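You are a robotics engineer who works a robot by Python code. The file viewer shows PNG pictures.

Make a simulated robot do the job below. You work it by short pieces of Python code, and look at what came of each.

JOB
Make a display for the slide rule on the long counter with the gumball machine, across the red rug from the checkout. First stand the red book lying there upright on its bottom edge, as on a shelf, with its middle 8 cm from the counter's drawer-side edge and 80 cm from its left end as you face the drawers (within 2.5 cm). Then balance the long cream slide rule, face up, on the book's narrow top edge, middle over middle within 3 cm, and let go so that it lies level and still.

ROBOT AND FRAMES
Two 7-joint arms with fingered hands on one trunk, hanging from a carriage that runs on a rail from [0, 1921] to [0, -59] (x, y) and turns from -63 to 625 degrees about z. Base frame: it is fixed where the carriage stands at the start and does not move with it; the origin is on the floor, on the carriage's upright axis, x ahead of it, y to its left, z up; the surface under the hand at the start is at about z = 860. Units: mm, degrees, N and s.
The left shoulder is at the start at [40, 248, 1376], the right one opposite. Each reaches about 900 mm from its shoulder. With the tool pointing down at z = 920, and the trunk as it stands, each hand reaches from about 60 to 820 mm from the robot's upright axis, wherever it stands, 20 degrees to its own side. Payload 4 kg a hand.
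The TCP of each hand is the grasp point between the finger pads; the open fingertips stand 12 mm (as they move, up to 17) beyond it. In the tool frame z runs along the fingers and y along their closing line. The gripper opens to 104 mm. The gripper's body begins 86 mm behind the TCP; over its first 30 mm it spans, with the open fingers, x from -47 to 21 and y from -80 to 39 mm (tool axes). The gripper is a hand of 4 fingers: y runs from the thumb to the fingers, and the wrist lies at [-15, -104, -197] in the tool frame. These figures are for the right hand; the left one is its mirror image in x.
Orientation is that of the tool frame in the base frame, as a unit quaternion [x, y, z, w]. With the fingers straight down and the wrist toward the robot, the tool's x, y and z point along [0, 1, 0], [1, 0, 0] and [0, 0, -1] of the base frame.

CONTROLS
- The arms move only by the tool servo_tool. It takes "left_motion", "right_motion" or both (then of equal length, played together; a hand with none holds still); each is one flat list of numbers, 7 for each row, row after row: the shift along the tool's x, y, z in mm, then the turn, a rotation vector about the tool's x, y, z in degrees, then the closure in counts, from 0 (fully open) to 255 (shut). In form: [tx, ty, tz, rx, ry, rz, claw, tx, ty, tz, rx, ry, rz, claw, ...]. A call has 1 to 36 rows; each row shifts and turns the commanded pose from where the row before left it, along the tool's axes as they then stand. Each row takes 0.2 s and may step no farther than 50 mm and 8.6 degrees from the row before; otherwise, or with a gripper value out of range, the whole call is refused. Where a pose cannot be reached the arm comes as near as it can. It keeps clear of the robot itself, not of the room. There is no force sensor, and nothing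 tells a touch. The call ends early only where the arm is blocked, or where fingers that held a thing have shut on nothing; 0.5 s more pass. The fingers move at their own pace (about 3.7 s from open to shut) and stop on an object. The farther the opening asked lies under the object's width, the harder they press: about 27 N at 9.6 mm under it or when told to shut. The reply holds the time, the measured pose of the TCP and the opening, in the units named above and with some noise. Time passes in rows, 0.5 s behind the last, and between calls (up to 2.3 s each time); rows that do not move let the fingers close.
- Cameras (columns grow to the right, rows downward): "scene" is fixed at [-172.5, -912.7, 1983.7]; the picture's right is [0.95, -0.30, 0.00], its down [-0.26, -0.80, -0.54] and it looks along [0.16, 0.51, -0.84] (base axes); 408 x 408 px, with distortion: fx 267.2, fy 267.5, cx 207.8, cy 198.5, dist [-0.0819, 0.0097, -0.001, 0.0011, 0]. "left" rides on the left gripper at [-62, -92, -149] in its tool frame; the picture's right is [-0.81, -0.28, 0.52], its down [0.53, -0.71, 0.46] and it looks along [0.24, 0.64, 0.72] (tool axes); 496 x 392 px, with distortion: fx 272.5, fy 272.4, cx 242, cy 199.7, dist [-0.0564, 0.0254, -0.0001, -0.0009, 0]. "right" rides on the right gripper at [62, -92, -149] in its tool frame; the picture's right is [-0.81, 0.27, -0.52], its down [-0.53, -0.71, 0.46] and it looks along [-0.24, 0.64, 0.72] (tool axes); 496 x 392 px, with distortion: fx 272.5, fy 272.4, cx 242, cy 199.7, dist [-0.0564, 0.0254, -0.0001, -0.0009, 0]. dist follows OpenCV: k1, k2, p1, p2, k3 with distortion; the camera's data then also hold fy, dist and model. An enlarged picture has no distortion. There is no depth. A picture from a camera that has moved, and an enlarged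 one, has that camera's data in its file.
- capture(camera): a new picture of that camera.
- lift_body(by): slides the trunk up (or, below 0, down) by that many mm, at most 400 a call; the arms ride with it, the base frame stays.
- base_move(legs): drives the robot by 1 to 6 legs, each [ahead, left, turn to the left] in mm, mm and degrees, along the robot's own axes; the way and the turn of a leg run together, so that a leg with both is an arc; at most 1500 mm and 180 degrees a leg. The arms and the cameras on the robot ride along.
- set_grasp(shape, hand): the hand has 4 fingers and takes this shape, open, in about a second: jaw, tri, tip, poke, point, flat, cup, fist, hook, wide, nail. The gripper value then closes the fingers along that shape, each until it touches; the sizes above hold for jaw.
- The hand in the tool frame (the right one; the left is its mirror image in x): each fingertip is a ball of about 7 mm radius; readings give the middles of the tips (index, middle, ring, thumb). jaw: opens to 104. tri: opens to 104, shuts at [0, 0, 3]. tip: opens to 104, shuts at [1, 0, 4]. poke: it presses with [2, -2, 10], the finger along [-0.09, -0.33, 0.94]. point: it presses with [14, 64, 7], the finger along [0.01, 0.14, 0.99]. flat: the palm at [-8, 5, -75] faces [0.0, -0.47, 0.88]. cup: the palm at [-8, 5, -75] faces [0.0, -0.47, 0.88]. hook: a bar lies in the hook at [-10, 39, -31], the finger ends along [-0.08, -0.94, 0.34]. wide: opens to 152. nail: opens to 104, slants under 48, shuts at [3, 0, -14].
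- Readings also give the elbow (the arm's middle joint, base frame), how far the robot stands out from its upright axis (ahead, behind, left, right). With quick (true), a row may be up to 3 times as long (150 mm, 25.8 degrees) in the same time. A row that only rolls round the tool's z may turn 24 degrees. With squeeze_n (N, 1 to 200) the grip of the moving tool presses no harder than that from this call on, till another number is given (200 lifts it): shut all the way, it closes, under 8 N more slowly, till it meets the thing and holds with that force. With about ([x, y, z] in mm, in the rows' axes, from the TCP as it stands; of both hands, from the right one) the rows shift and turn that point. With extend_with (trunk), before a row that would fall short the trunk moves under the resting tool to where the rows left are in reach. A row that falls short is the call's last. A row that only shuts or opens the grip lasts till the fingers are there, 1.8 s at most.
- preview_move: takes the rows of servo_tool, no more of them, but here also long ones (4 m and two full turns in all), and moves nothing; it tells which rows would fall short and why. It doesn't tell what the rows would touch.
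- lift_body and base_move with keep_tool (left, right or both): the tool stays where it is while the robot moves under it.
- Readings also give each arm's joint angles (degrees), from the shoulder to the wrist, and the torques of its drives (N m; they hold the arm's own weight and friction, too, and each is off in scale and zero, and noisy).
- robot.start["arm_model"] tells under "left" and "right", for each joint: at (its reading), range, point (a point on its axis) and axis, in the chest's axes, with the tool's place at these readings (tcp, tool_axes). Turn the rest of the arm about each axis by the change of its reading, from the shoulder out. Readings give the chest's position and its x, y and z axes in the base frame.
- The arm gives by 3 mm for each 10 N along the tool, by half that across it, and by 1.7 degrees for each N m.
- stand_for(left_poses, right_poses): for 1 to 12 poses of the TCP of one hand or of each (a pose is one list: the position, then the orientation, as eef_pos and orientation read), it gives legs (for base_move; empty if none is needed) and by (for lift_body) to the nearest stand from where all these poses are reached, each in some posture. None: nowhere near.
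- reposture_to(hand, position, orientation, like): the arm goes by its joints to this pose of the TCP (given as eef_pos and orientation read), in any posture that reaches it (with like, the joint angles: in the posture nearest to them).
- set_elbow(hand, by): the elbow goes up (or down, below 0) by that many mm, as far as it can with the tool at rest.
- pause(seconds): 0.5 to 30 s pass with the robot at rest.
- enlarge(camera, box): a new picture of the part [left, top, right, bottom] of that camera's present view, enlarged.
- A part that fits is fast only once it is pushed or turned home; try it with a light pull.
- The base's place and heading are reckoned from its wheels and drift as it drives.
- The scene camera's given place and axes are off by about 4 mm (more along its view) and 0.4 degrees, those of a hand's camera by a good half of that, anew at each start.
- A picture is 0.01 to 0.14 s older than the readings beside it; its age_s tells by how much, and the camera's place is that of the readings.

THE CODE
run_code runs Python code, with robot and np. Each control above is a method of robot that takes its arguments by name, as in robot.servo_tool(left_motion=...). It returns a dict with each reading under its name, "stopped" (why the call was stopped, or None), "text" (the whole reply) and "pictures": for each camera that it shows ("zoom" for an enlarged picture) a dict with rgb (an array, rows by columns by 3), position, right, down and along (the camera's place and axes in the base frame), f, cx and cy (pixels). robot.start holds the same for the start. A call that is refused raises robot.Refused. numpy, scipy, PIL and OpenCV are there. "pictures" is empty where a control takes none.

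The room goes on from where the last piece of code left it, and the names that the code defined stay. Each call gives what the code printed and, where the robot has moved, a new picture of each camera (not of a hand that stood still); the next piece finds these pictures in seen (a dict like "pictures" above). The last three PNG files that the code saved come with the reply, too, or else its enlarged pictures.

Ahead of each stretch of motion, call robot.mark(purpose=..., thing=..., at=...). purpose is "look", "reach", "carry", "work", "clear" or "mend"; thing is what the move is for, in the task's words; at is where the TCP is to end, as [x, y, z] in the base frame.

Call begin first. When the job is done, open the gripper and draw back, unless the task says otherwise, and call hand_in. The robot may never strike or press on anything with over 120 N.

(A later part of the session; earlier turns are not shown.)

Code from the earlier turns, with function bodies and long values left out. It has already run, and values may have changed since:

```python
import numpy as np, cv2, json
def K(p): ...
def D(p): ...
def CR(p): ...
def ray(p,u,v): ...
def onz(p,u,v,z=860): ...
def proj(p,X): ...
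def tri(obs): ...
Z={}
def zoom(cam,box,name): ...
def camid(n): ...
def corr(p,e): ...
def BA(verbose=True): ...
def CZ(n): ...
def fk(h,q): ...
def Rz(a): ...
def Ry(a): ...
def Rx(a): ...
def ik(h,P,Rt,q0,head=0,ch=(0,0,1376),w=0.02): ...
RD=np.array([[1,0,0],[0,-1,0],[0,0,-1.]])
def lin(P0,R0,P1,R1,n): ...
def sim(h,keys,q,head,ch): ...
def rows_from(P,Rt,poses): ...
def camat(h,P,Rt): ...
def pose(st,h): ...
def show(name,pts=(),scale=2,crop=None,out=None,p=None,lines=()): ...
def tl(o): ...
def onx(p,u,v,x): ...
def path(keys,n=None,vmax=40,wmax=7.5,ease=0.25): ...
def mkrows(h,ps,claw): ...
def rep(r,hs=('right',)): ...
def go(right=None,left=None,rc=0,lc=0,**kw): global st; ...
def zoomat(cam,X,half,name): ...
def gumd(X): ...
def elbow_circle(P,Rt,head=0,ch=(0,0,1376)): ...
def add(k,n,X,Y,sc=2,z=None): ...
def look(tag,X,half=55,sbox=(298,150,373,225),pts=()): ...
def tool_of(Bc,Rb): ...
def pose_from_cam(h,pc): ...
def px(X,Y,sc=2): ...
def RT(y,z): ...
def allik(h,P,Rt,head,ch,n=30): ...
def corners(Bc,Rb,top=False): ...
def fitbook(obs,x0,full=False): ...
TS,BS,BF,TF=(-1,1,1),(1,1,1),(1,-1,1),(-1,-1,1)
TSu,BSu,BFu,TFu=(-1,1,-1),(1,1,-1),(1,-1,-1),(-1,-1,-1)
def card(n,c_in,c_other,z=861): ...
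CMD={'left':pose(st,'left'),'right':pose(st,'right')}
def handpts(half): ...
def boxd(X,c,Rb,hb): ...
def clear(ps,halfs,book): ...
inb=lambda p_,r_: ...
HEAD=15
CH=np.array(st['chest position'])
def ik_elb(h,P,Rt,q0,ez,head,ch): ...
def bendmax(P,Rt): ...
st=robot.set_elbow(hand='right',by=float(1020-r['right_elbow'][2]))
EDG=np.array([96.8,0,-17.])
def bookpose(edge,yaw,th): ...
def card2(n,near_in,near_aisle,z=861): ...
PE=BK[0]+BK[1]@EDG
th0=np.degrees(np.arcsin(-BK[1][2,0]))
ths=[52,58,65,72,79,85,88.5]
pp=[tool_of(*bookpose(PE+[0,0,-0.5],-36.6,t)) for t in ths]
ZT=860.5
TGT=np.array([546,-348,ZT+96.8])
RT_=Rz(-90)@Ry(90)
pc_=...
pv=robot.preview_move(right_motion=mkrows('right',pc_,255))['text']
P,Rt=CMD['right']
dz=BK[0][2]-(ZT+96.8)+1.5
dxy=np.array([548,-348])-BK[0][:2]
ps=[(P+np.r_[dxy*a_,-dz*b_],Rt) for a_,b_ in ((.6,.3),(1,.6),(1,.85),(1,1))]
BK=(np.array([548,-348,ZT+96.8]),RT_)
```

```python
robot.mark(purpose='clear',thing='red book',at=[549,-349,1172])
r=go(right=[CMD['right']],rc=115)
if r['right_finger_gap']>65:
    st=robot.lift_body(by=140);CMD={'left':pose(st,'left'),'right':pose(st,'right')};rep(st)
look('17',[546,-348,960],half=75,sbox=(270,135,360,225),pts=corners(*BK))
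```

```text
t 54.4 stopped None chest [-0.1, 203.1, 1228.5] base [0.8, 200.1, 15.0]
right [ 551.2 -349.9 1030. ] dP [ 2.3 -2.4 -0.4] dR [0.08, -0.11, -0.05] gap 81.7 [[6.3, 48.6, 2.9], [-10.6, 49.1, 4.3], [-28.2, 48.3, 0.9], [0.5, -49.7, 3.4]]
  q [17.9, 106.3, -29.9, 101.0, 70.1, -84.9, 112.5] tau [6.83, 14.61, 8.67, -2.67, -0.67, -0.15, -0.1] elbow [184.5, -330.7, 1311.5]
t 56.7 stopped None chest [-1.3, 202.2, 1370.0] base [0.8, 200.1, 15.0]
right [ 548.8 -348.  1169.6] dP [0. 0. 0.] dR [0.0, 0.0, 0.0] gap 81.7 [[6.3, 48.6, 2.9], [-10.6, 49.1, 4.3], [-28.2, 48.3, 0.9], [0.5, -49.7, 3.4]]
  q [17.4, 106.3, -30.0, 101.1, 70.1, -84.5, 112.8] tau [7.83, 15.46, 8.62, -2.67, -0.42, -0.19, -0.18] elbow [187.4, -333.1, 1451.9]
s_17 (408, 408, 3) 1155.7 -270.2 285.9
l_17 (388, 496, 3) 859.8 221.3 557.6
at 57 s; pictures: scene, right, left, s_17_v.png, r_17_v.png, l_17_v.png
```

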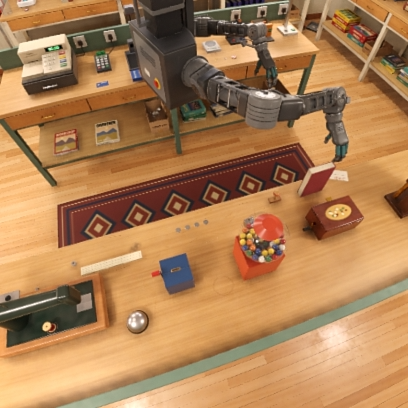

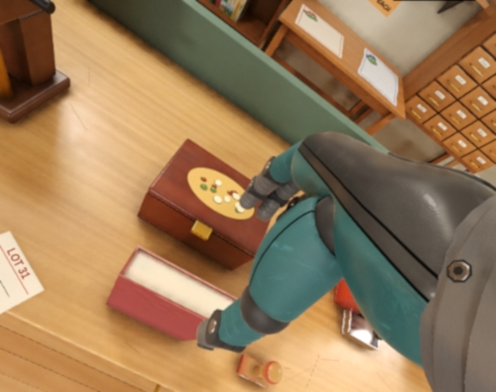

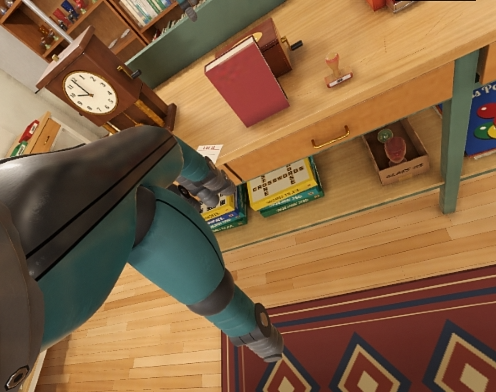

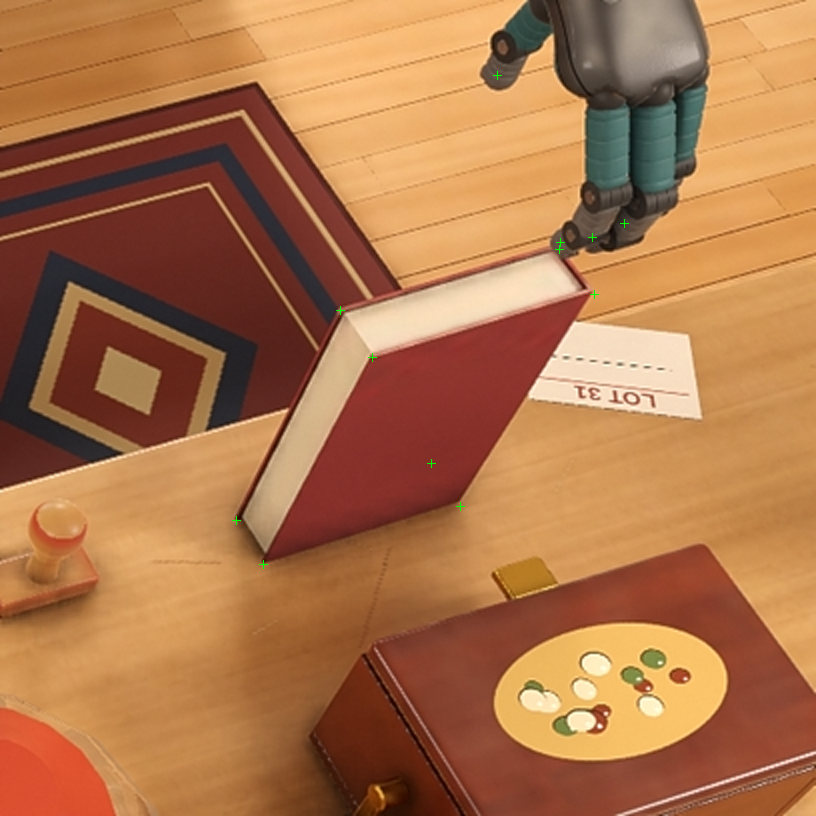

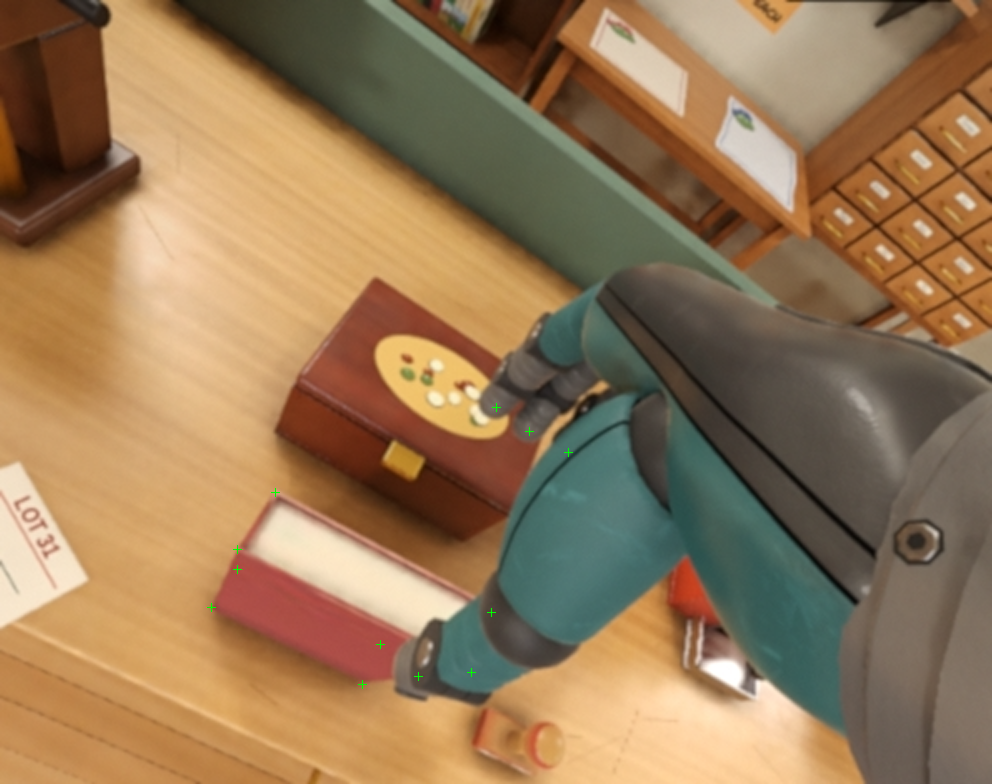

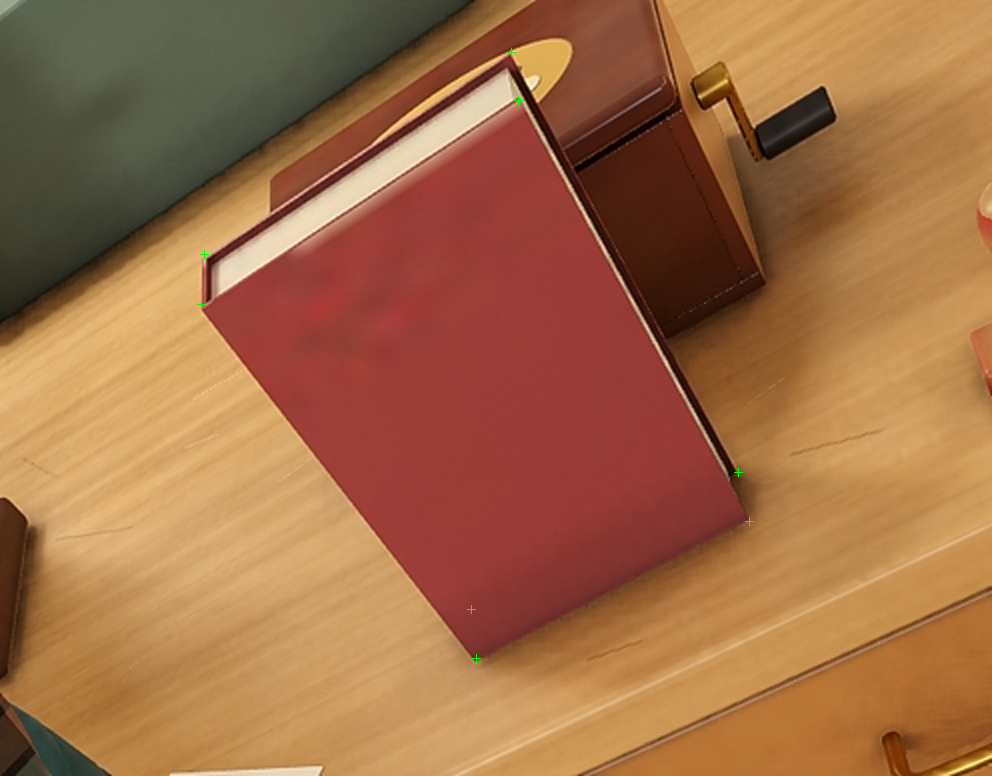

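```python
BK=fitbook([('s_17',TF,(373,357)),('s_17',TFu,(343,311)),('s_17',BFu,(237,517)),('s_17',BF,(266,561)),('s_17',BS,(460,502)),('s_17',TS,(595,293)),
 ('r_17',TS,(277,495)),('r_17',TSu,(238,551)),('r_17',BSu,(215,606)),('l_17',TS,(205,261)),('l_17',TSu,(203,310)),('l_17',TF,(510,55)),('l_17',TFu,(519,101)),('l_17',BFu,(747,518)),('l_17',BSu,(474,660))],BK)
a_,b_=onz(CZ('r_17'),*px(88,579),861),onz(CZ('r_17'),*px(19,462),861);print('card edge',a_,b_,np.degrees(np.arctan2(*(b_-a_)[1::-1])))
CH=np.array(st['chest position'])
PR=np.array([475,-245,1100.]);RR=Rz(75)@RD
pr=path([CMD['right'],(PR,RR)],ease=0.2)
q=sim('right',[CMD['right'],(PR,RR)],np.array(st['right_joint angles']),15,CH)
CH2=np.array([0,320,1370.]);P2=Rz(-75)@(PR-CH)+CH2
q=sim('right',[(P2,RD),([-468,-412,930],RD),([-468,-412,855],RD)],q,-60,CH2)
print(P2,np.linalg.norm((PR-CH)[:2]))
pv=robot.preview_move(right_motion=mkrows('right',pr,115))['text'];print(len(pr),pv)
```

```text
book [ 548.2 -347.7  957.3] yaw(y axis) -89.6 up [-0.0, 0.0, 1.0] res mm [-0.3 -0.1 -1.7 -0.6 -0.3  1.9 -1.5  1.7 -0.3  1.6 -1.   0.1 -2.1 -1.7 -1.5 -0.5 -3.1  1.7 -0.7 -2.1 -0.8 -1.9 -0.  -1.1 -0.6 -0.5  0.7  1.2  0.6
 -0.5]
card edge [ 693.2 -312.7  861. ] [ 781.6 -357.9  861. ] -27.104135827868088
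   [ 475. -245. 1100.] [ 25.2 126.1 -61.1 129.3  46.8 -27.8  83.2] err 0.0 elb [ 116.7 -310.9 1529.9] wr [ 370.2 -232.5 1297.3]
   [-468 -412  930] [  8.5  87.2 -48.8  65.8 102.3 -15.6   5. ] err 0.1 elb [-461.8  -22.7 1334.4] wr [-483.  -307.5 1127.2]
   [-468 -412  855] [ 10.3  73.3 -45.6  51.7 105.1 -15.9  -8.7] err 0.0 elb [-438.   -27.  1261.6] wr [-483.1 -307.5 1052.2]
[-308.7 -255.8 1100. ] 653.3372253285435
11 every row is in reach
right fingertips at the last pose, as now bent (base frame): [[524.0, -253.0, 1097.0], [520.0, -269.0, 1096.0], [515.0, -285.0, 1099.0], [427.0, -233.0, 1098.0]]
at 57 s; pictures: scene
```

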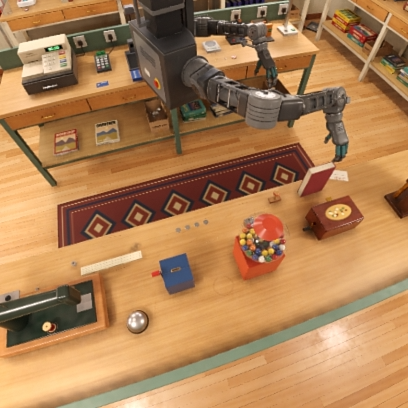

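```python
robot.mark(purpose='reach',thing='slide rule',at=[-468,-412,860])
r=go(right=pr,rc=115)
if np.linalg.norm(pose(r,'right')[0]-PR)<8:
    st=robot.base_move(legs=[[30,113,0],[0,0,-75]]);CMD={'left':pose(st,'left'),'right':pose(st,'right')};rep(st,('right','left'));print(st['text'].split('right_elbow')[1])
    st=robot.set_grasp(shape='nail',hand='right');rep(st)
```

```text
t 59.2 stopped None chest [-1.4, 202.2, 1370.1] base [0.8, 200.1, 15.0]
right [ 476.9 -244.9 1100.9] dP [1.9 0.1 0.9] dR [-0.05, 0.25, 0.14] gap 81.7 [[6.3, 48.6, 2.9], [-10.6, 49.1, 4.3], [-28.2, 48.3, 0.9], [0.5, -49.7, 3.4]]
  q [25.9, 125.7, -61.1, 129.0, 48.3, -28.2, 81.3] tau [3.5, 12.34, 5.93, -3.09, -0.21, 0.26, -0.19] elbow [116.1, -310.3, 1527.7]
t 63.5 stopped None chest [-0.7, 317.6, 1369.6] base [0.5, 318.9, -60.4]
right [-314.2 -256.8 1101. ] dP [0. 0. 0.] dR [0.0, 0.0, 0.0] gap 81.7 [[6.3, 48.6, 2.9], [-10.6, 49.1, 4.3], [-28.2, 48.3, 0.9], [0.5, -49.7, 3.4]]
  q [25.9, 125.7, -61.1, 129.0, 48.4, -28.2, 81.4] tau [3.34, 12.55, 6.44, -2.6, -0.21, 0.17, -0.17] elbow [-468.9, 76.3, 1524.8]
left [  97.2 -142.3 1178.1] dP [0. 0. 0.] dR [0.0, 0.0, 0.0] gap 103.8 [[-5.8, 58.0, 2.9], [11.5, 59.2, 4.8], [27.9, 59.5, 0.1], [-1.3, -59.5, 2.1]]
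  q [75.3, 12.4, -73.0, 93.2, 84.1, -68.0, -13.5] tau [16.48, -0.01, 9.88, 2.58, 0.17, 0.8, -0.26] elbow [425.3, 148.4, 1296.1]
: [-468.9, 76.3, 1524.8]
trunk travel left (down, up): [-572.0, 191.0]
robot x, y, heading: [0.5, 318.9, -60.4]
stands out: [508.0, 98.0, 357.0, 622.0]
chest position: [-0.7, 317.6, 1369.6]
chest axes: [[0.4925, -0.8703, -0.0001], [0.8703, 0.4925, -0.0001], [0.0002, 0.0, 1.0]]
t 64.4 stopped None chest [-0.5, 317.6, 1369.6] base [0.5, 318.9, -60.3]
right [-313.5 -257.3 1100.5] dP [ 0.7 -0.5 -0.5] dR [0.11, 0.11, 0.0] gap 98.6 [[1.7, 57.4, 1.9], [-9.0, -4.0, -41.6], [-25.9, -8.3, -50.8], [0.5, -59.1, 2.0]]
  q [25.8, 125.7, -61.0, 129.0, 48.4, -28.3, 81.3] tau [3.61, 12.12, 6.27, -2.79, -0.21, 0.19, -0.16] elbow [-468.2, 74.8, 1528.3]
at 64 s; pictures: scene, right, left
```

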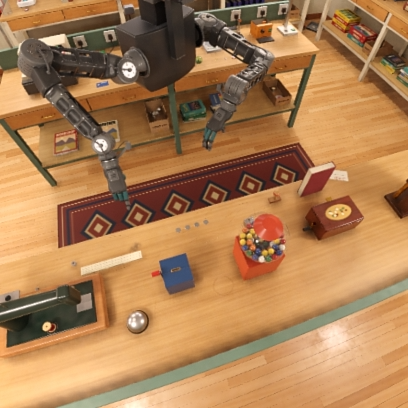

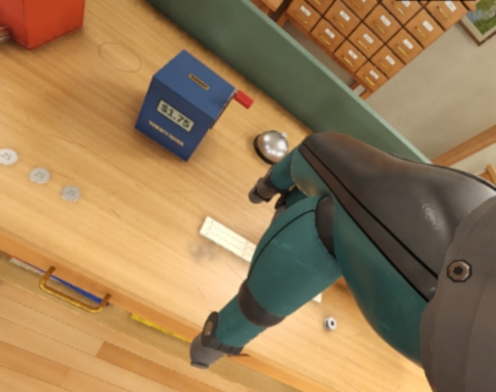

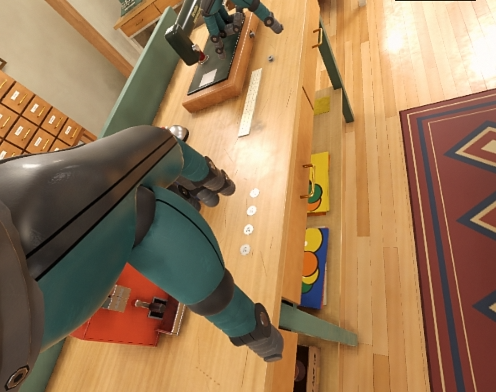

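```python
RC=np.array([-468.5,-412.5,866]);HR=np.array([135.5,17.5,0])
rc4=[RC+HR*[i,j,0] for i,j in ((-1,1),(1,1),(1,-1),(-1,-1))]
zoom('left',[200,60,305,143],'l_rule');zoom('right',[185,205,345,335],'r_rule');zoom('scene',[66,180,166,280],'s_ruleh')
P,Rt=pose(st,'right');tips=[P+Rt@np.array(t) for t in st['right_fingertips']]
for n in ('l_rule','r_rule','s_ruleh'): show(n,rc4+tips)
```

```text
l_rule (388, 496, 3) 1241.1 198.6 646.8
r_rule (388, 496, 3) 796.3 178.7 -15.7
s_ruleh (408, 408, 3) 1039.3 570.8 76.6
at 64 s; pictures: l_rule_v.png, r_rule_v.png, s_ruleh_v.png
```

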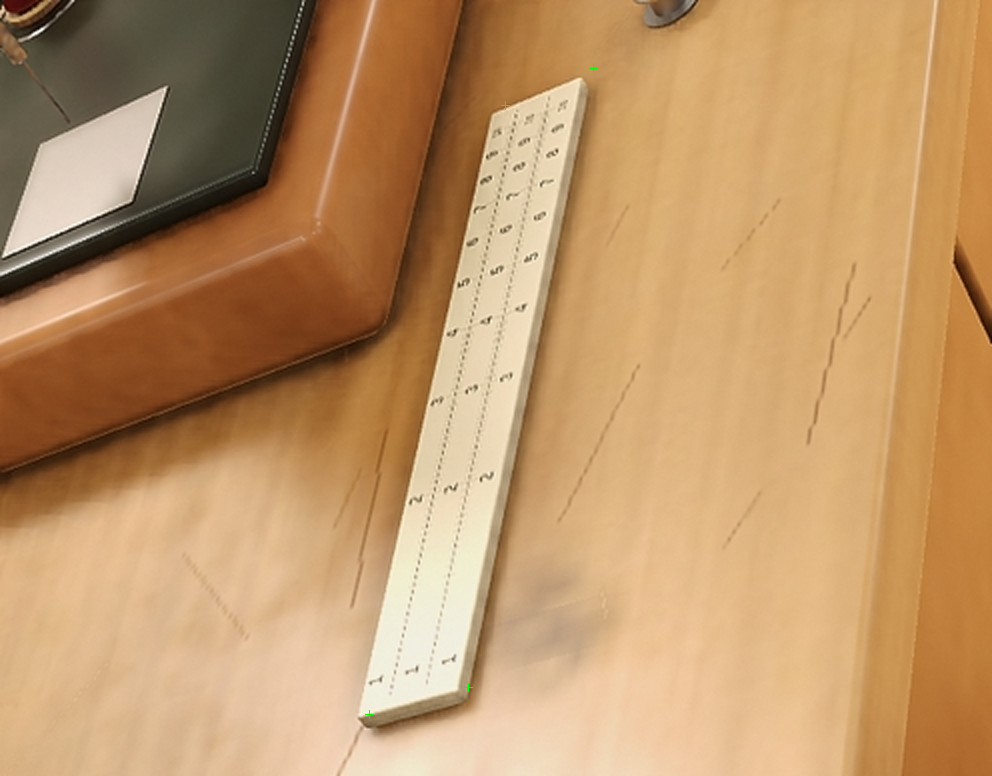

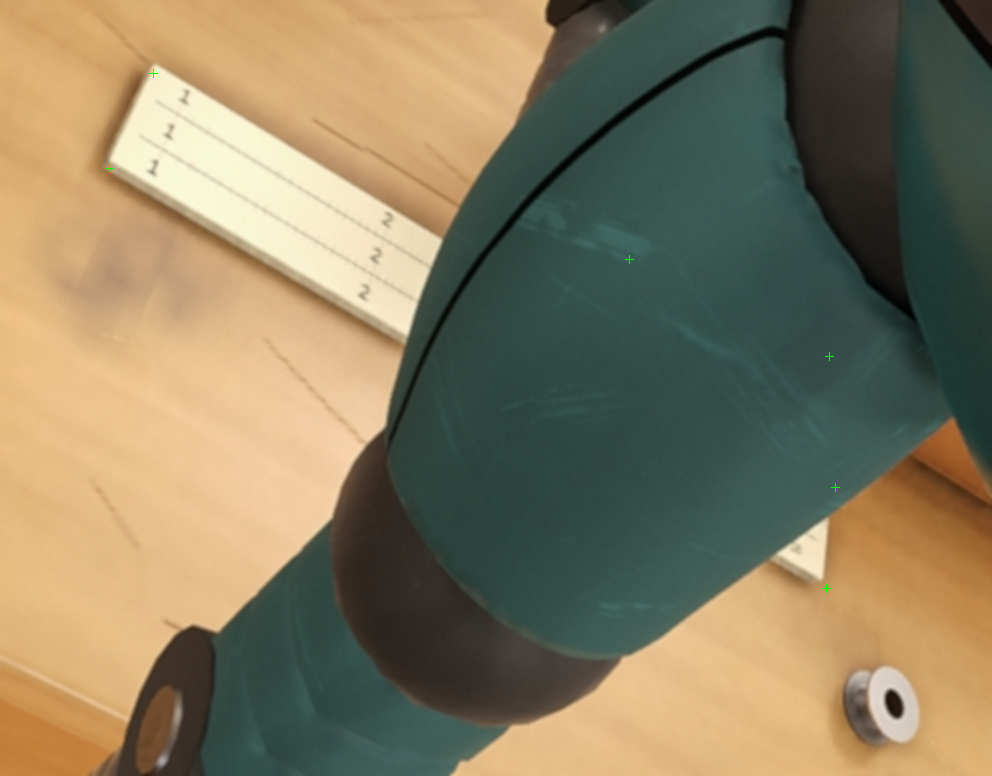

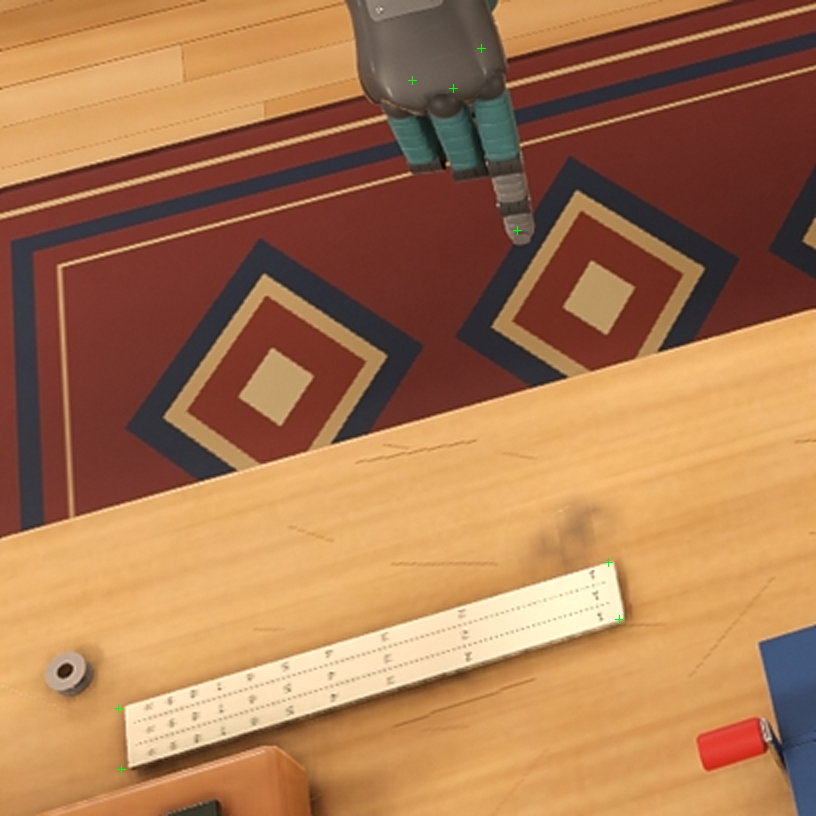

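```python
OB={'A(-,+)':[('l_rule',(582,78)),('r_rule',(824,579)),('s_ruleh',(125,708))],
'B(+,+)':[('l_rule',(461,692)),('r_rule',(109,160)),('s_ruleh',(614,563))],
'C(+,-)':[('l_rule',(360,718)),('r_rule',(155,64)),('s_ruleh',(624,619))],
'D(-,-)':[('l_rule',(492,114)),('s_ruleh',(129,768))]}
RP={}
for k,o in OB.items():
    RP[k],e=tri([(CZ(n),*px(*uv)) for n,uv in o]);print(k,RP[k],np.round(e,1),[onz(CZ(n),*px(*uv),866.5)[:2] for n,uv in o])
A_,B_,C_,D_=RP.values();print('centre',(A_+B_+C_+D_)/4,'len',np.linalg.norm(B_-A_),np.linalg.norm(C_-D_),'w',np.linalg.norm(B_-C_),np.linalg.norm(A_-D_),'yaw',np.degrees(np.arctan2(*(B_+C_-A_-D_)[1::-1])))
X=onz(CZ('l_rule'),*px(461,692),866.5)
for t in (5,6,7): print(t,(proj(CZ('l_rule'),X-[0,0,t])[0]+.5)*2-.5)
print('sewing corner',onz(CZ('l_rule'),*px(388,328),861))
zoomat('left',B_,42,'l_rule_end');show('l_rule_end',[X,X-[0,0,6]],scale=4,crop=(150,130,330,260))
```

```text
A(-,+) [-599.9 -396.9  867.7] [1.3 1.4 0.3] [array([-600.2, -398.5]), array([-602.4, -397.1]), array([-600. , -396.2])]
B(+,+) [-330.9 -396.6  866.9] [0.1 1.  1. ] [array([-331.3, -396.8]), array([-332., -397.]), array([-329.9, -396.6])]
C(+,-) [-331.1 -431.7  867.5] [0.2 0.9 0.7] [array([-331.9, -432.6]), array([-332.2, -432.6]), array([-330.5, -431.3])]
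D(-,-) [-598.4 -432.3  868.7] [0.7 0.7] [array([-600.9, -434.3]), array([-599.8, -430.8])]
centre [-465.1 -414.4  867.7] len 268.94810052551054 267.3513012829189 w 35.11184744965611 35.41382410913675 yaw 0.0970060905295902
5 [469.5 702.7]
6 [471.1 704.8]
7 [472.8 706.9]
sewing corner [-515.  -463.4  861. ]
l_rule_end (388, 496, 3) 1579.6 212.4 577.4
at 64 s; pictures: l_rule_end.png, l_rule_end_v.png
```

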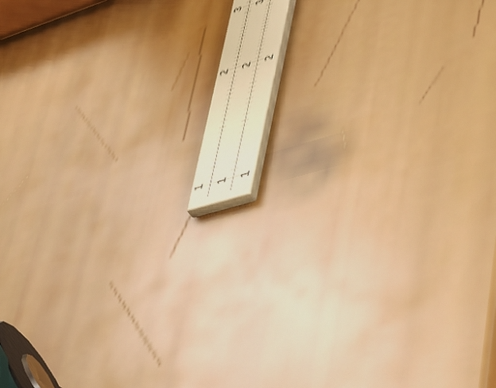

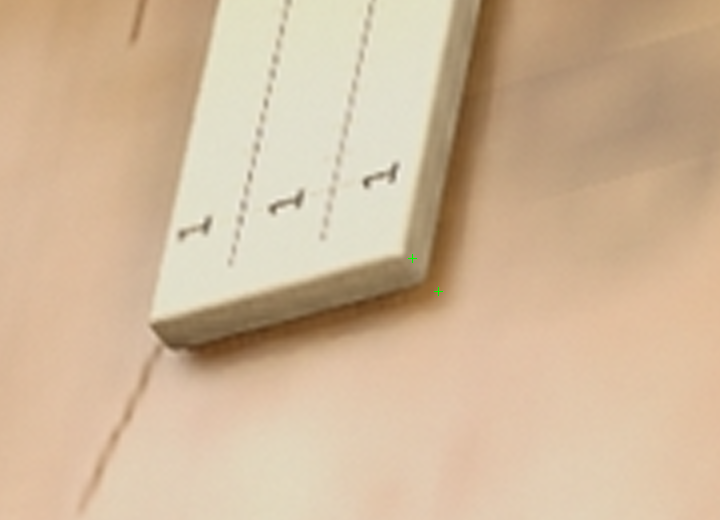

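```python
RC=np.array([-465.5,-414.4,867.]);HR=np.array([134.5,17.6,0]);rc4=[RC+HR*[i,j,0] for i,j in ((-1,1),(1,1),(1,-1),(-1,-1))]
CMD['right']=pose(st,'right')
pr=path([CMD['right'],([-440,-390,965],RD),([-467.5,-414.4,885],RD)],ease=0.3)
pv=robot.preview_move(right_motion=mkrows('right',pr+[(np.array([-467.5,-414.4,850]),RD)],0))['text'];print(len(pr),pv)
if pv.startswith('every'):
    robot.mark(purpose='reach',thing='slide rule',at=[-468,-414,858])
    r=go(right=pr,rc=142)
    look('18',[-465,-414,880],half=50,sbox=(72,215,157,300),pts=rc4)
```

```text
10 every row is in reach
right fingertips at the last pose, as now bent (base frame): [[-466.0, -472.0, 848.0], [-476.0, -410.0, 892.0], [-492.0, -406.0, 900.0], [-467.0, -355.0, 848.0]]
t 66.9 stopped None chest [-0.6, 317.6, 1369.6] base [0.5, 318.9, -60.3]
right [-465.9 -414.7  885.3] dP [ 1.6 -0.3  0.3] dR [0.0, 0.11, -0.34] gap 44.4 [[1.5, 30.2, -13.7], [-9.2, -3.8, -47.7], [-24.8, -7.3, -54.7], [1.3, -31.4, -13.5]]
  q [4.2, 77.4, -38.1, 58.4, 95.3, -17.8, 2.2] tau [7.5, 18.73, 6.19, -1.74, 0.02, 0.77, -0.12] elbow [-450.6, -19.6, 1284.4]
s_18 (408, 408, 3) 1212.9 639.6 -72.7
l_18 (388, 496, 3) 1303.1 223.0 688.4
at 67 s; pictures: scene, right, s_18_v.png, r_18_v.png, l_18_v.png
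```

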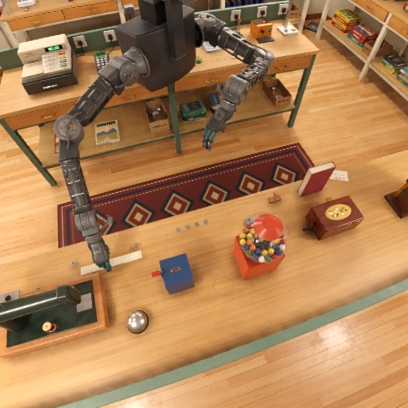

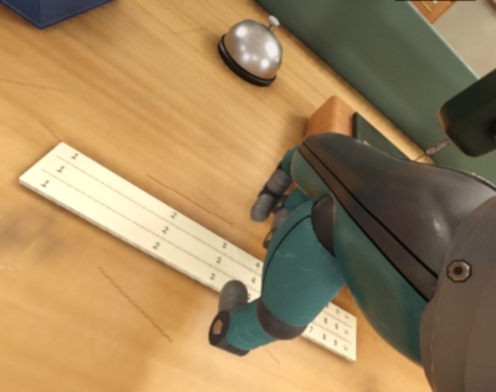

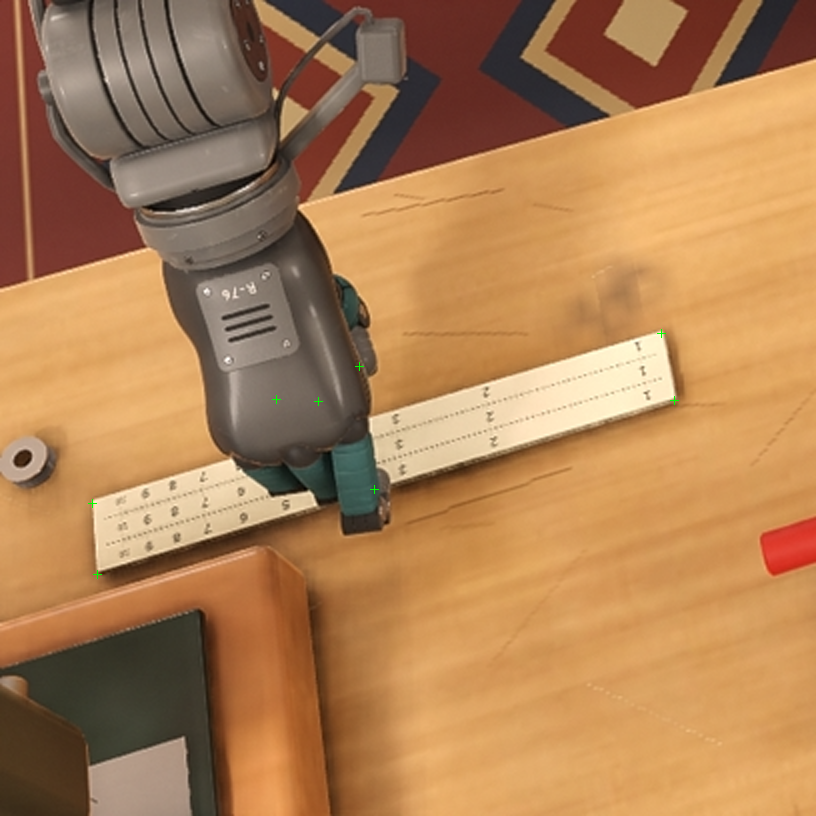

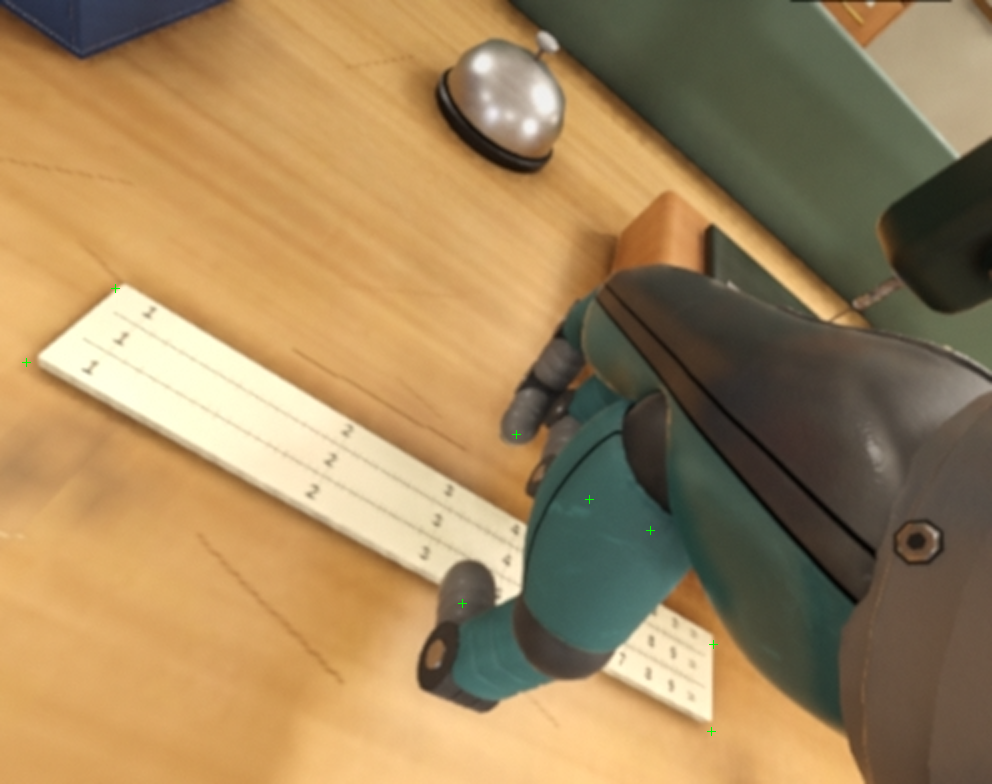

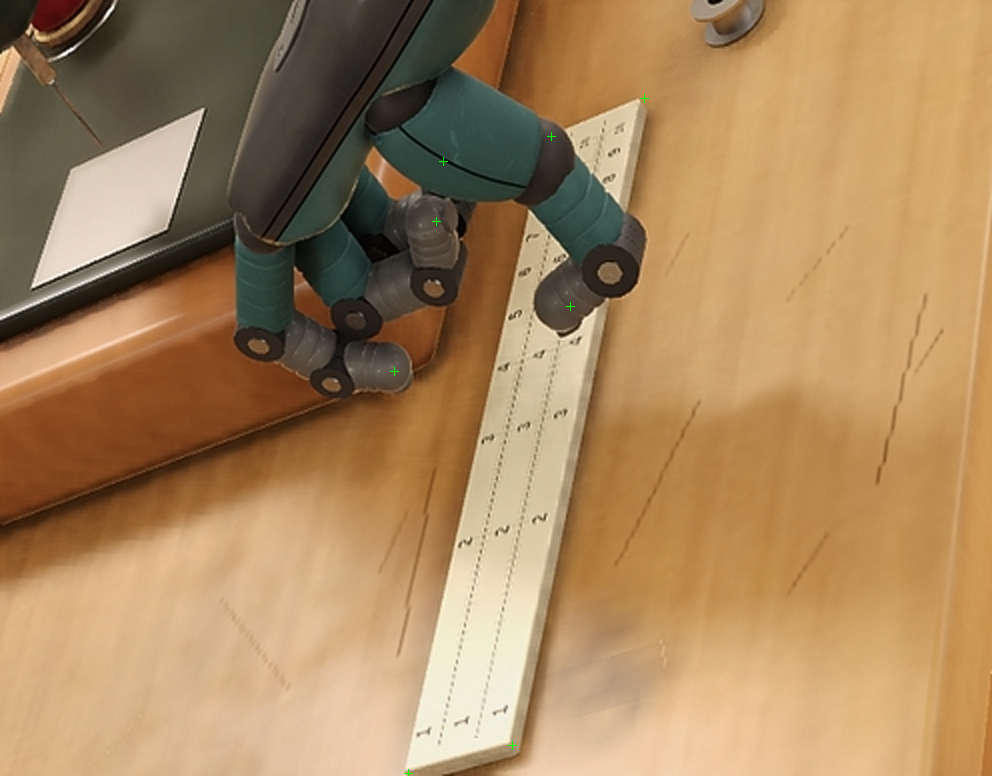

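```python
Z['r_19']=robot.capture(camera='right')['pictures']['right']
zoom('right',[175,170,325,370],'r_19z');zoomat('left',[-465,-414,885],42,'l_19')
print(pose_from_cam('right',Z['r_19'])[0])
P,Rt=pose(st,'right');tips=[P+Rt@np.array(t) for t in st['right_fingertips']]
mid=[RC+[0,17.6,0],RC-[0,17.6,0]]
show('r_19',rc4+tips+mid);show('r_19z',tips+mid)
ex=[tips[0]+[0,7,0],tips[0]-[0,0,7],tips[3]-[0,7,0],tips[3]-[0,0,7]]
show('l_19',tips+mid+ex,scale=4,crop=(110,90,360,280))
```

```text
r_19z (388, 496, 3) 517.6 231.9 56.7
l_19 (388, 496, 3) 1559.9 224.2 794.1
[-467.5 -417.2  885.2]
at 67 s; pictures: r_19_v.png, r_19z_v.png, l_19_v.png
```

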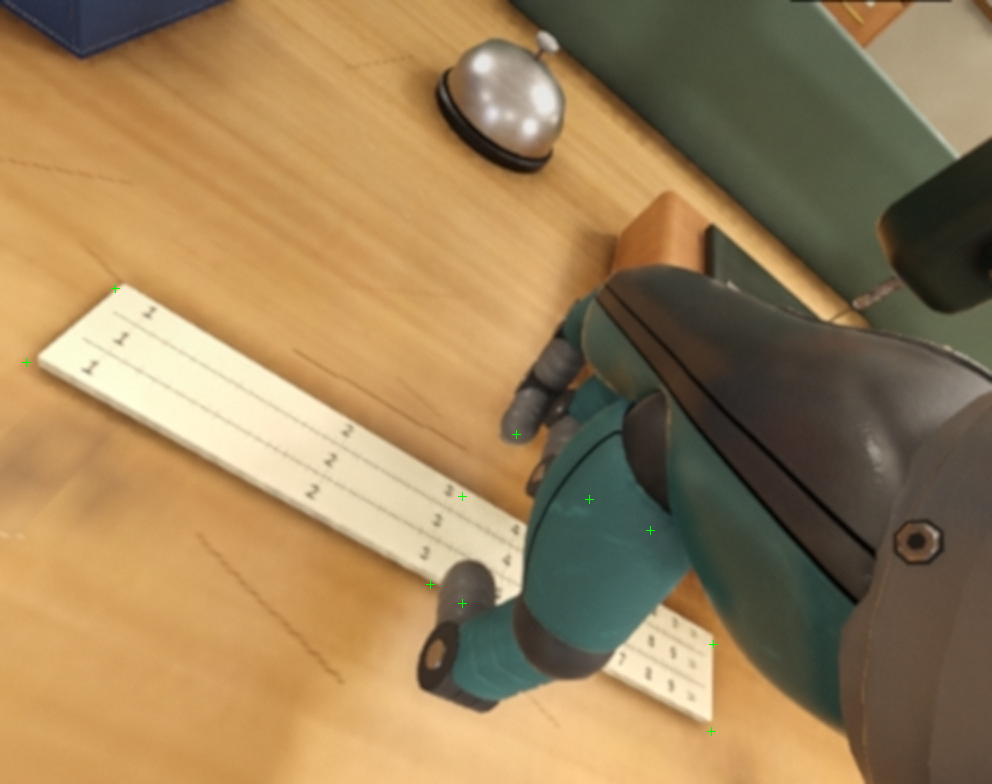

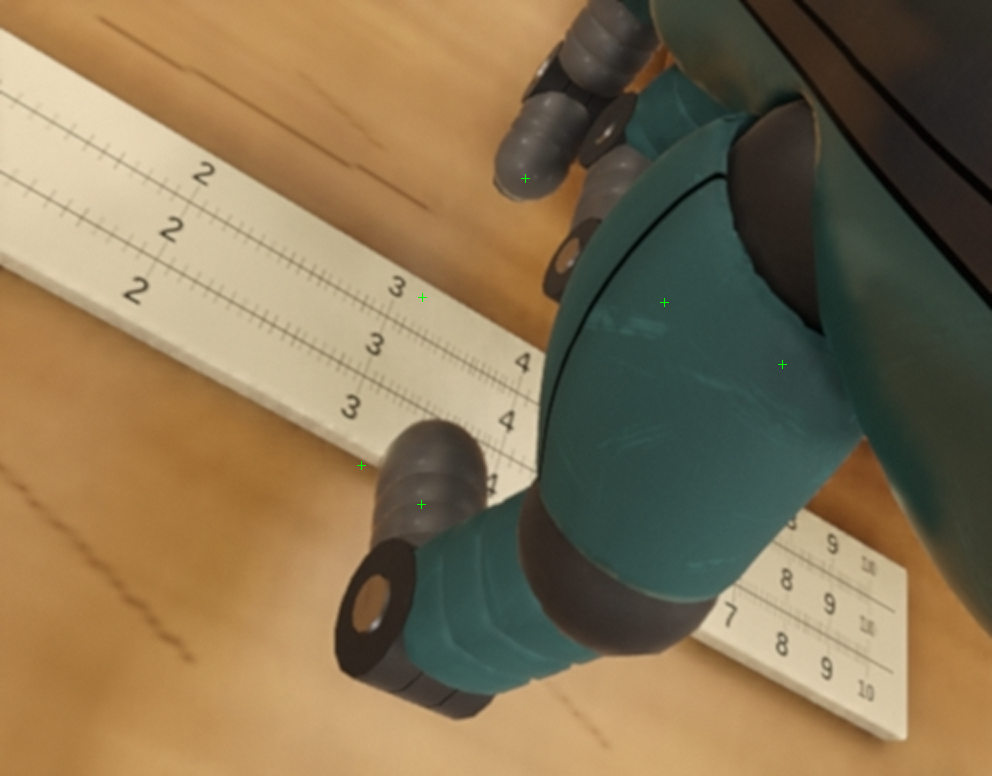

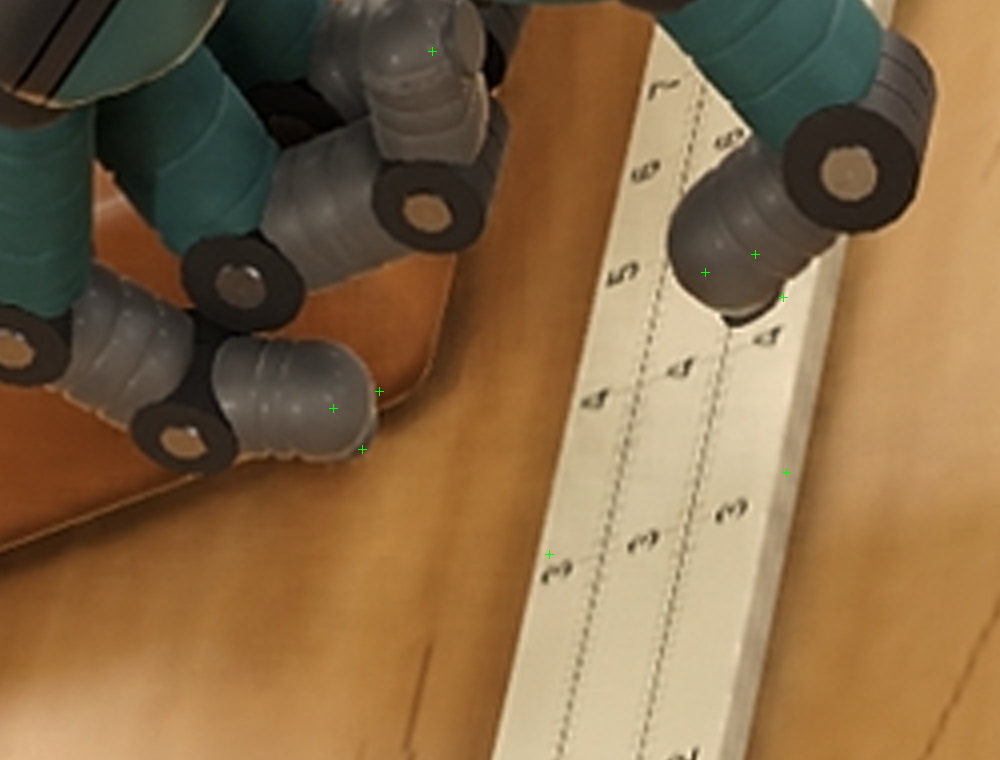

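```python
P0_=CMD['right'][0]
ps=[(np.array([-468.3,-412.4,z]),RD) for z in (876,866,860,856.5,854)]
robot.mark(purpose='reach',thing='slide rule',at=ps[-1][0].tolist())
r=go(right=ps,rc=142)
def look2(tag,X,pts=()):
    zoom('right',[175,170,325,370],'r_'+tag);zoomat('left',X,42,'l_'+tag)
    P,Rt=pose(st,'right');tips=[P+Rt@np.array(t) for t in st['right_fingertips']]
    show('r_'+tag,tips+list(pts));show('l_'+tag,tips+list(pts),scale=4,crop=(120,100,370,290))
look2('20',[-465,-414,868],mid)
```

```text
t 68.6 stopped None chest [-0.5, 317.5, 1369.6] base [0.5, 318.9, -60.3]
right [-467.2 -412.7  854.1] dP [ 1.1 -0.3  0.1] dR [0.0, 0.11, -0.34] gap 44.4 [[1.5, 30.2, -13.7], [-9.2, -3.8, -47.7], [-24.8, -7.3, -54.7], [1.3, -31.4, -13.5]]
  q [5.9, 71.3, -36.6, 52.0, 96.5, -18.0, -5.0] tau [7.61, 18.67, 5.37, -1.58, 0.01, 0.66, -0.07] elbow [-441.1, -19.6, 1251.3]
r_20 (388, 496, 3) 517.6 231.9 56.7
l_20 (388, 496, 3) 1561.8 200.9 771.3
at 69 s; pictures: scene, right, l_20.png, r_20_v.png, l_20_v.png
```

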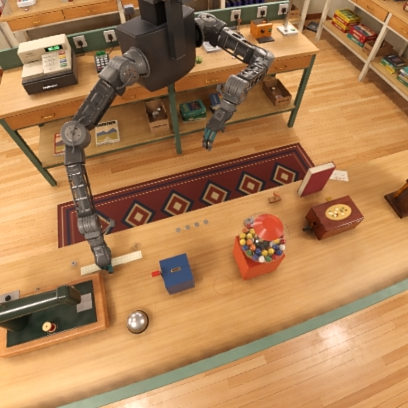

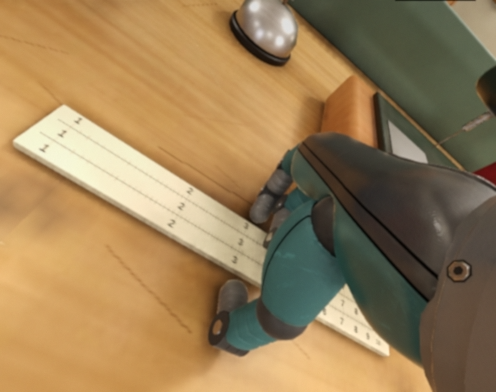

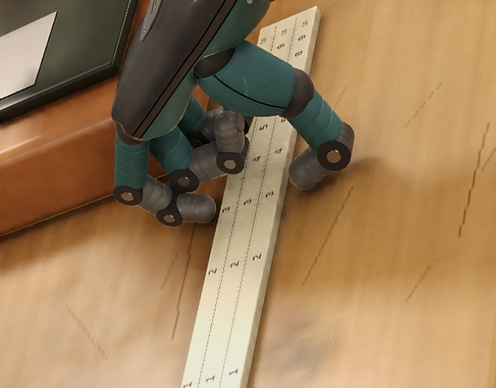

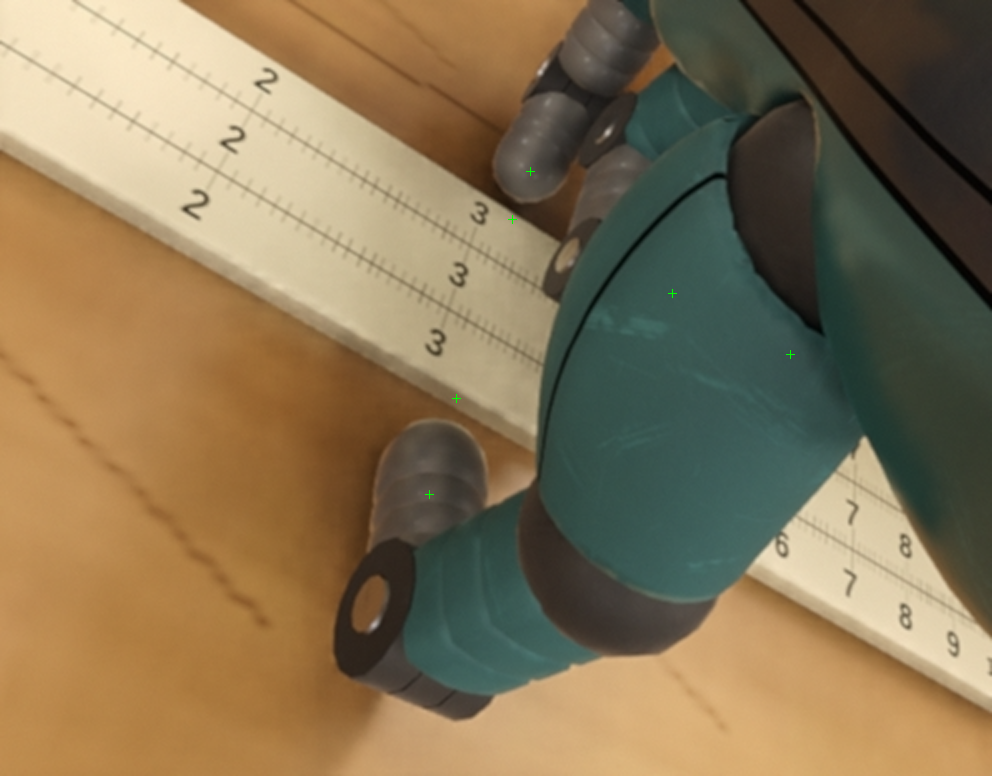

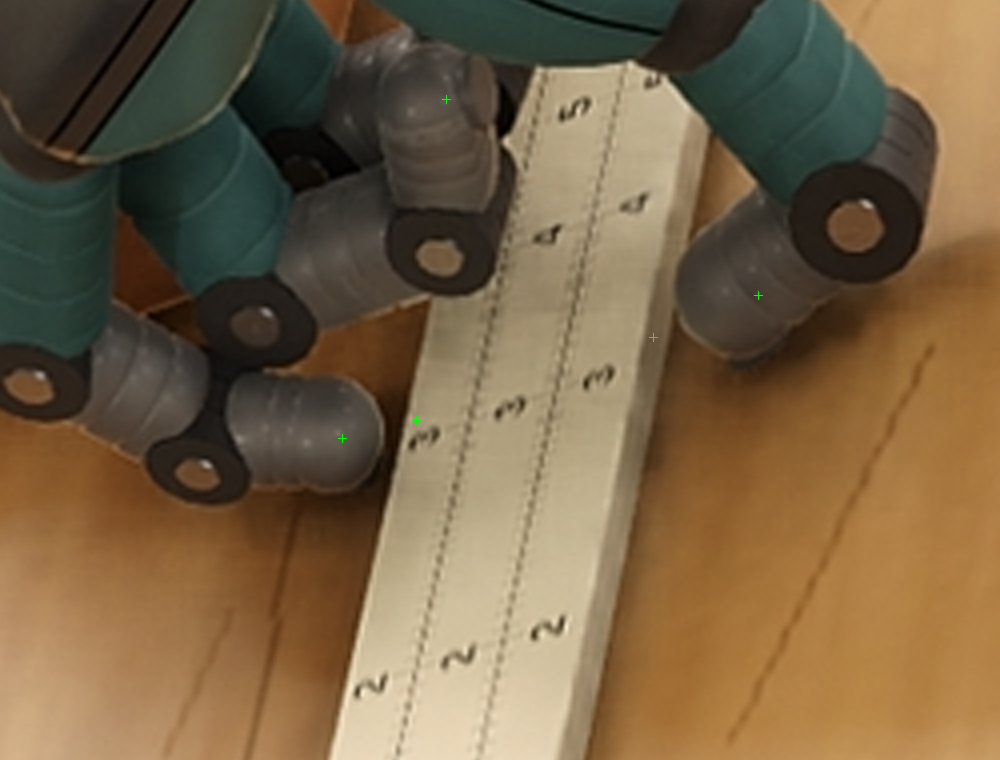

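```python
PK=np.array([-468.3,-413.2,852.8])
r=go(right=[(PK,RD),(PK,RD),(PK,RD)],rc=[142,255,255],squeeze_n=5)
look2('21',[-465,-414,868],mid)
if r['right_finger_gap']>20:
    robot.mark(purpose='carry',thing='slide rule',at=[546,-347,1047])
    r=go(right=[(PK+[0,0,d],RD) for d in (4,11,19,27,35)],rc=255)
look('22',[-465,-414,895],half=55,sbox=(72,215,157,300),pts=[x+[0,0,34] for x in rc4])
```

```text
t 70.3 stopped None chest [-0.6, 317.5, 1369.6] base [0.5, 318.9, -60.3]
right [-468.5 -411.3  853.5] dP [-0.2  1.9  0.7] dR [0.0, 0.11, -0.34] gap 31.9 [[1.7, 21.7, -13.1], [-8.8, -3.8, -52.7], [-24.9, -6.8, -61.1], [2.2, -23.7, -14.7]]
  q [6.0, 71.0, -36.4, 51.7, 96.8, -18.2, -5.6] tau [6.92, 17.52, 5.94, -1.01, 0.15, 0.51, -0.11] elbow [-440.1, -22.2, 1249.7]
r_21 (388, 496, 3) 517.6 231.9 56.7
l_21 (388, 496, 3) 1538.8 201.6 760.0
t 71.9 stopped None chest [-0.6, 317.6, 1369.6] base [0.5, 318.9, -60.3]
right [-468.1 -412.9  887.3] dP [ 0.2  0.3 -0.5] dR [0.0, 0.11, -0.34] gap 30.7 [[1.7, 21.7, -13.1], [-8.9, -3.1, -55.3], [-26.2, -5.5, -64.1], [3.0, -23.8, -14.7]]
  q [2.9, 77.9, -37.2, 58.9, 95.5, -17.6, 2.3] tau [7.36, 18.7, 7.05, -2.42, 0.17, 0.65, -0.2] elbow [-454.6, -19.7, 1286.4]
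s_22 (408, 408, 3) 1212.9 639.6 -72.7
l_22 (388, 496, 3) 1181.3 234.0 660.3
at 72 s; pictures: scene, right, s_22_v.png, r_22_v.png, l_22_v.png
```

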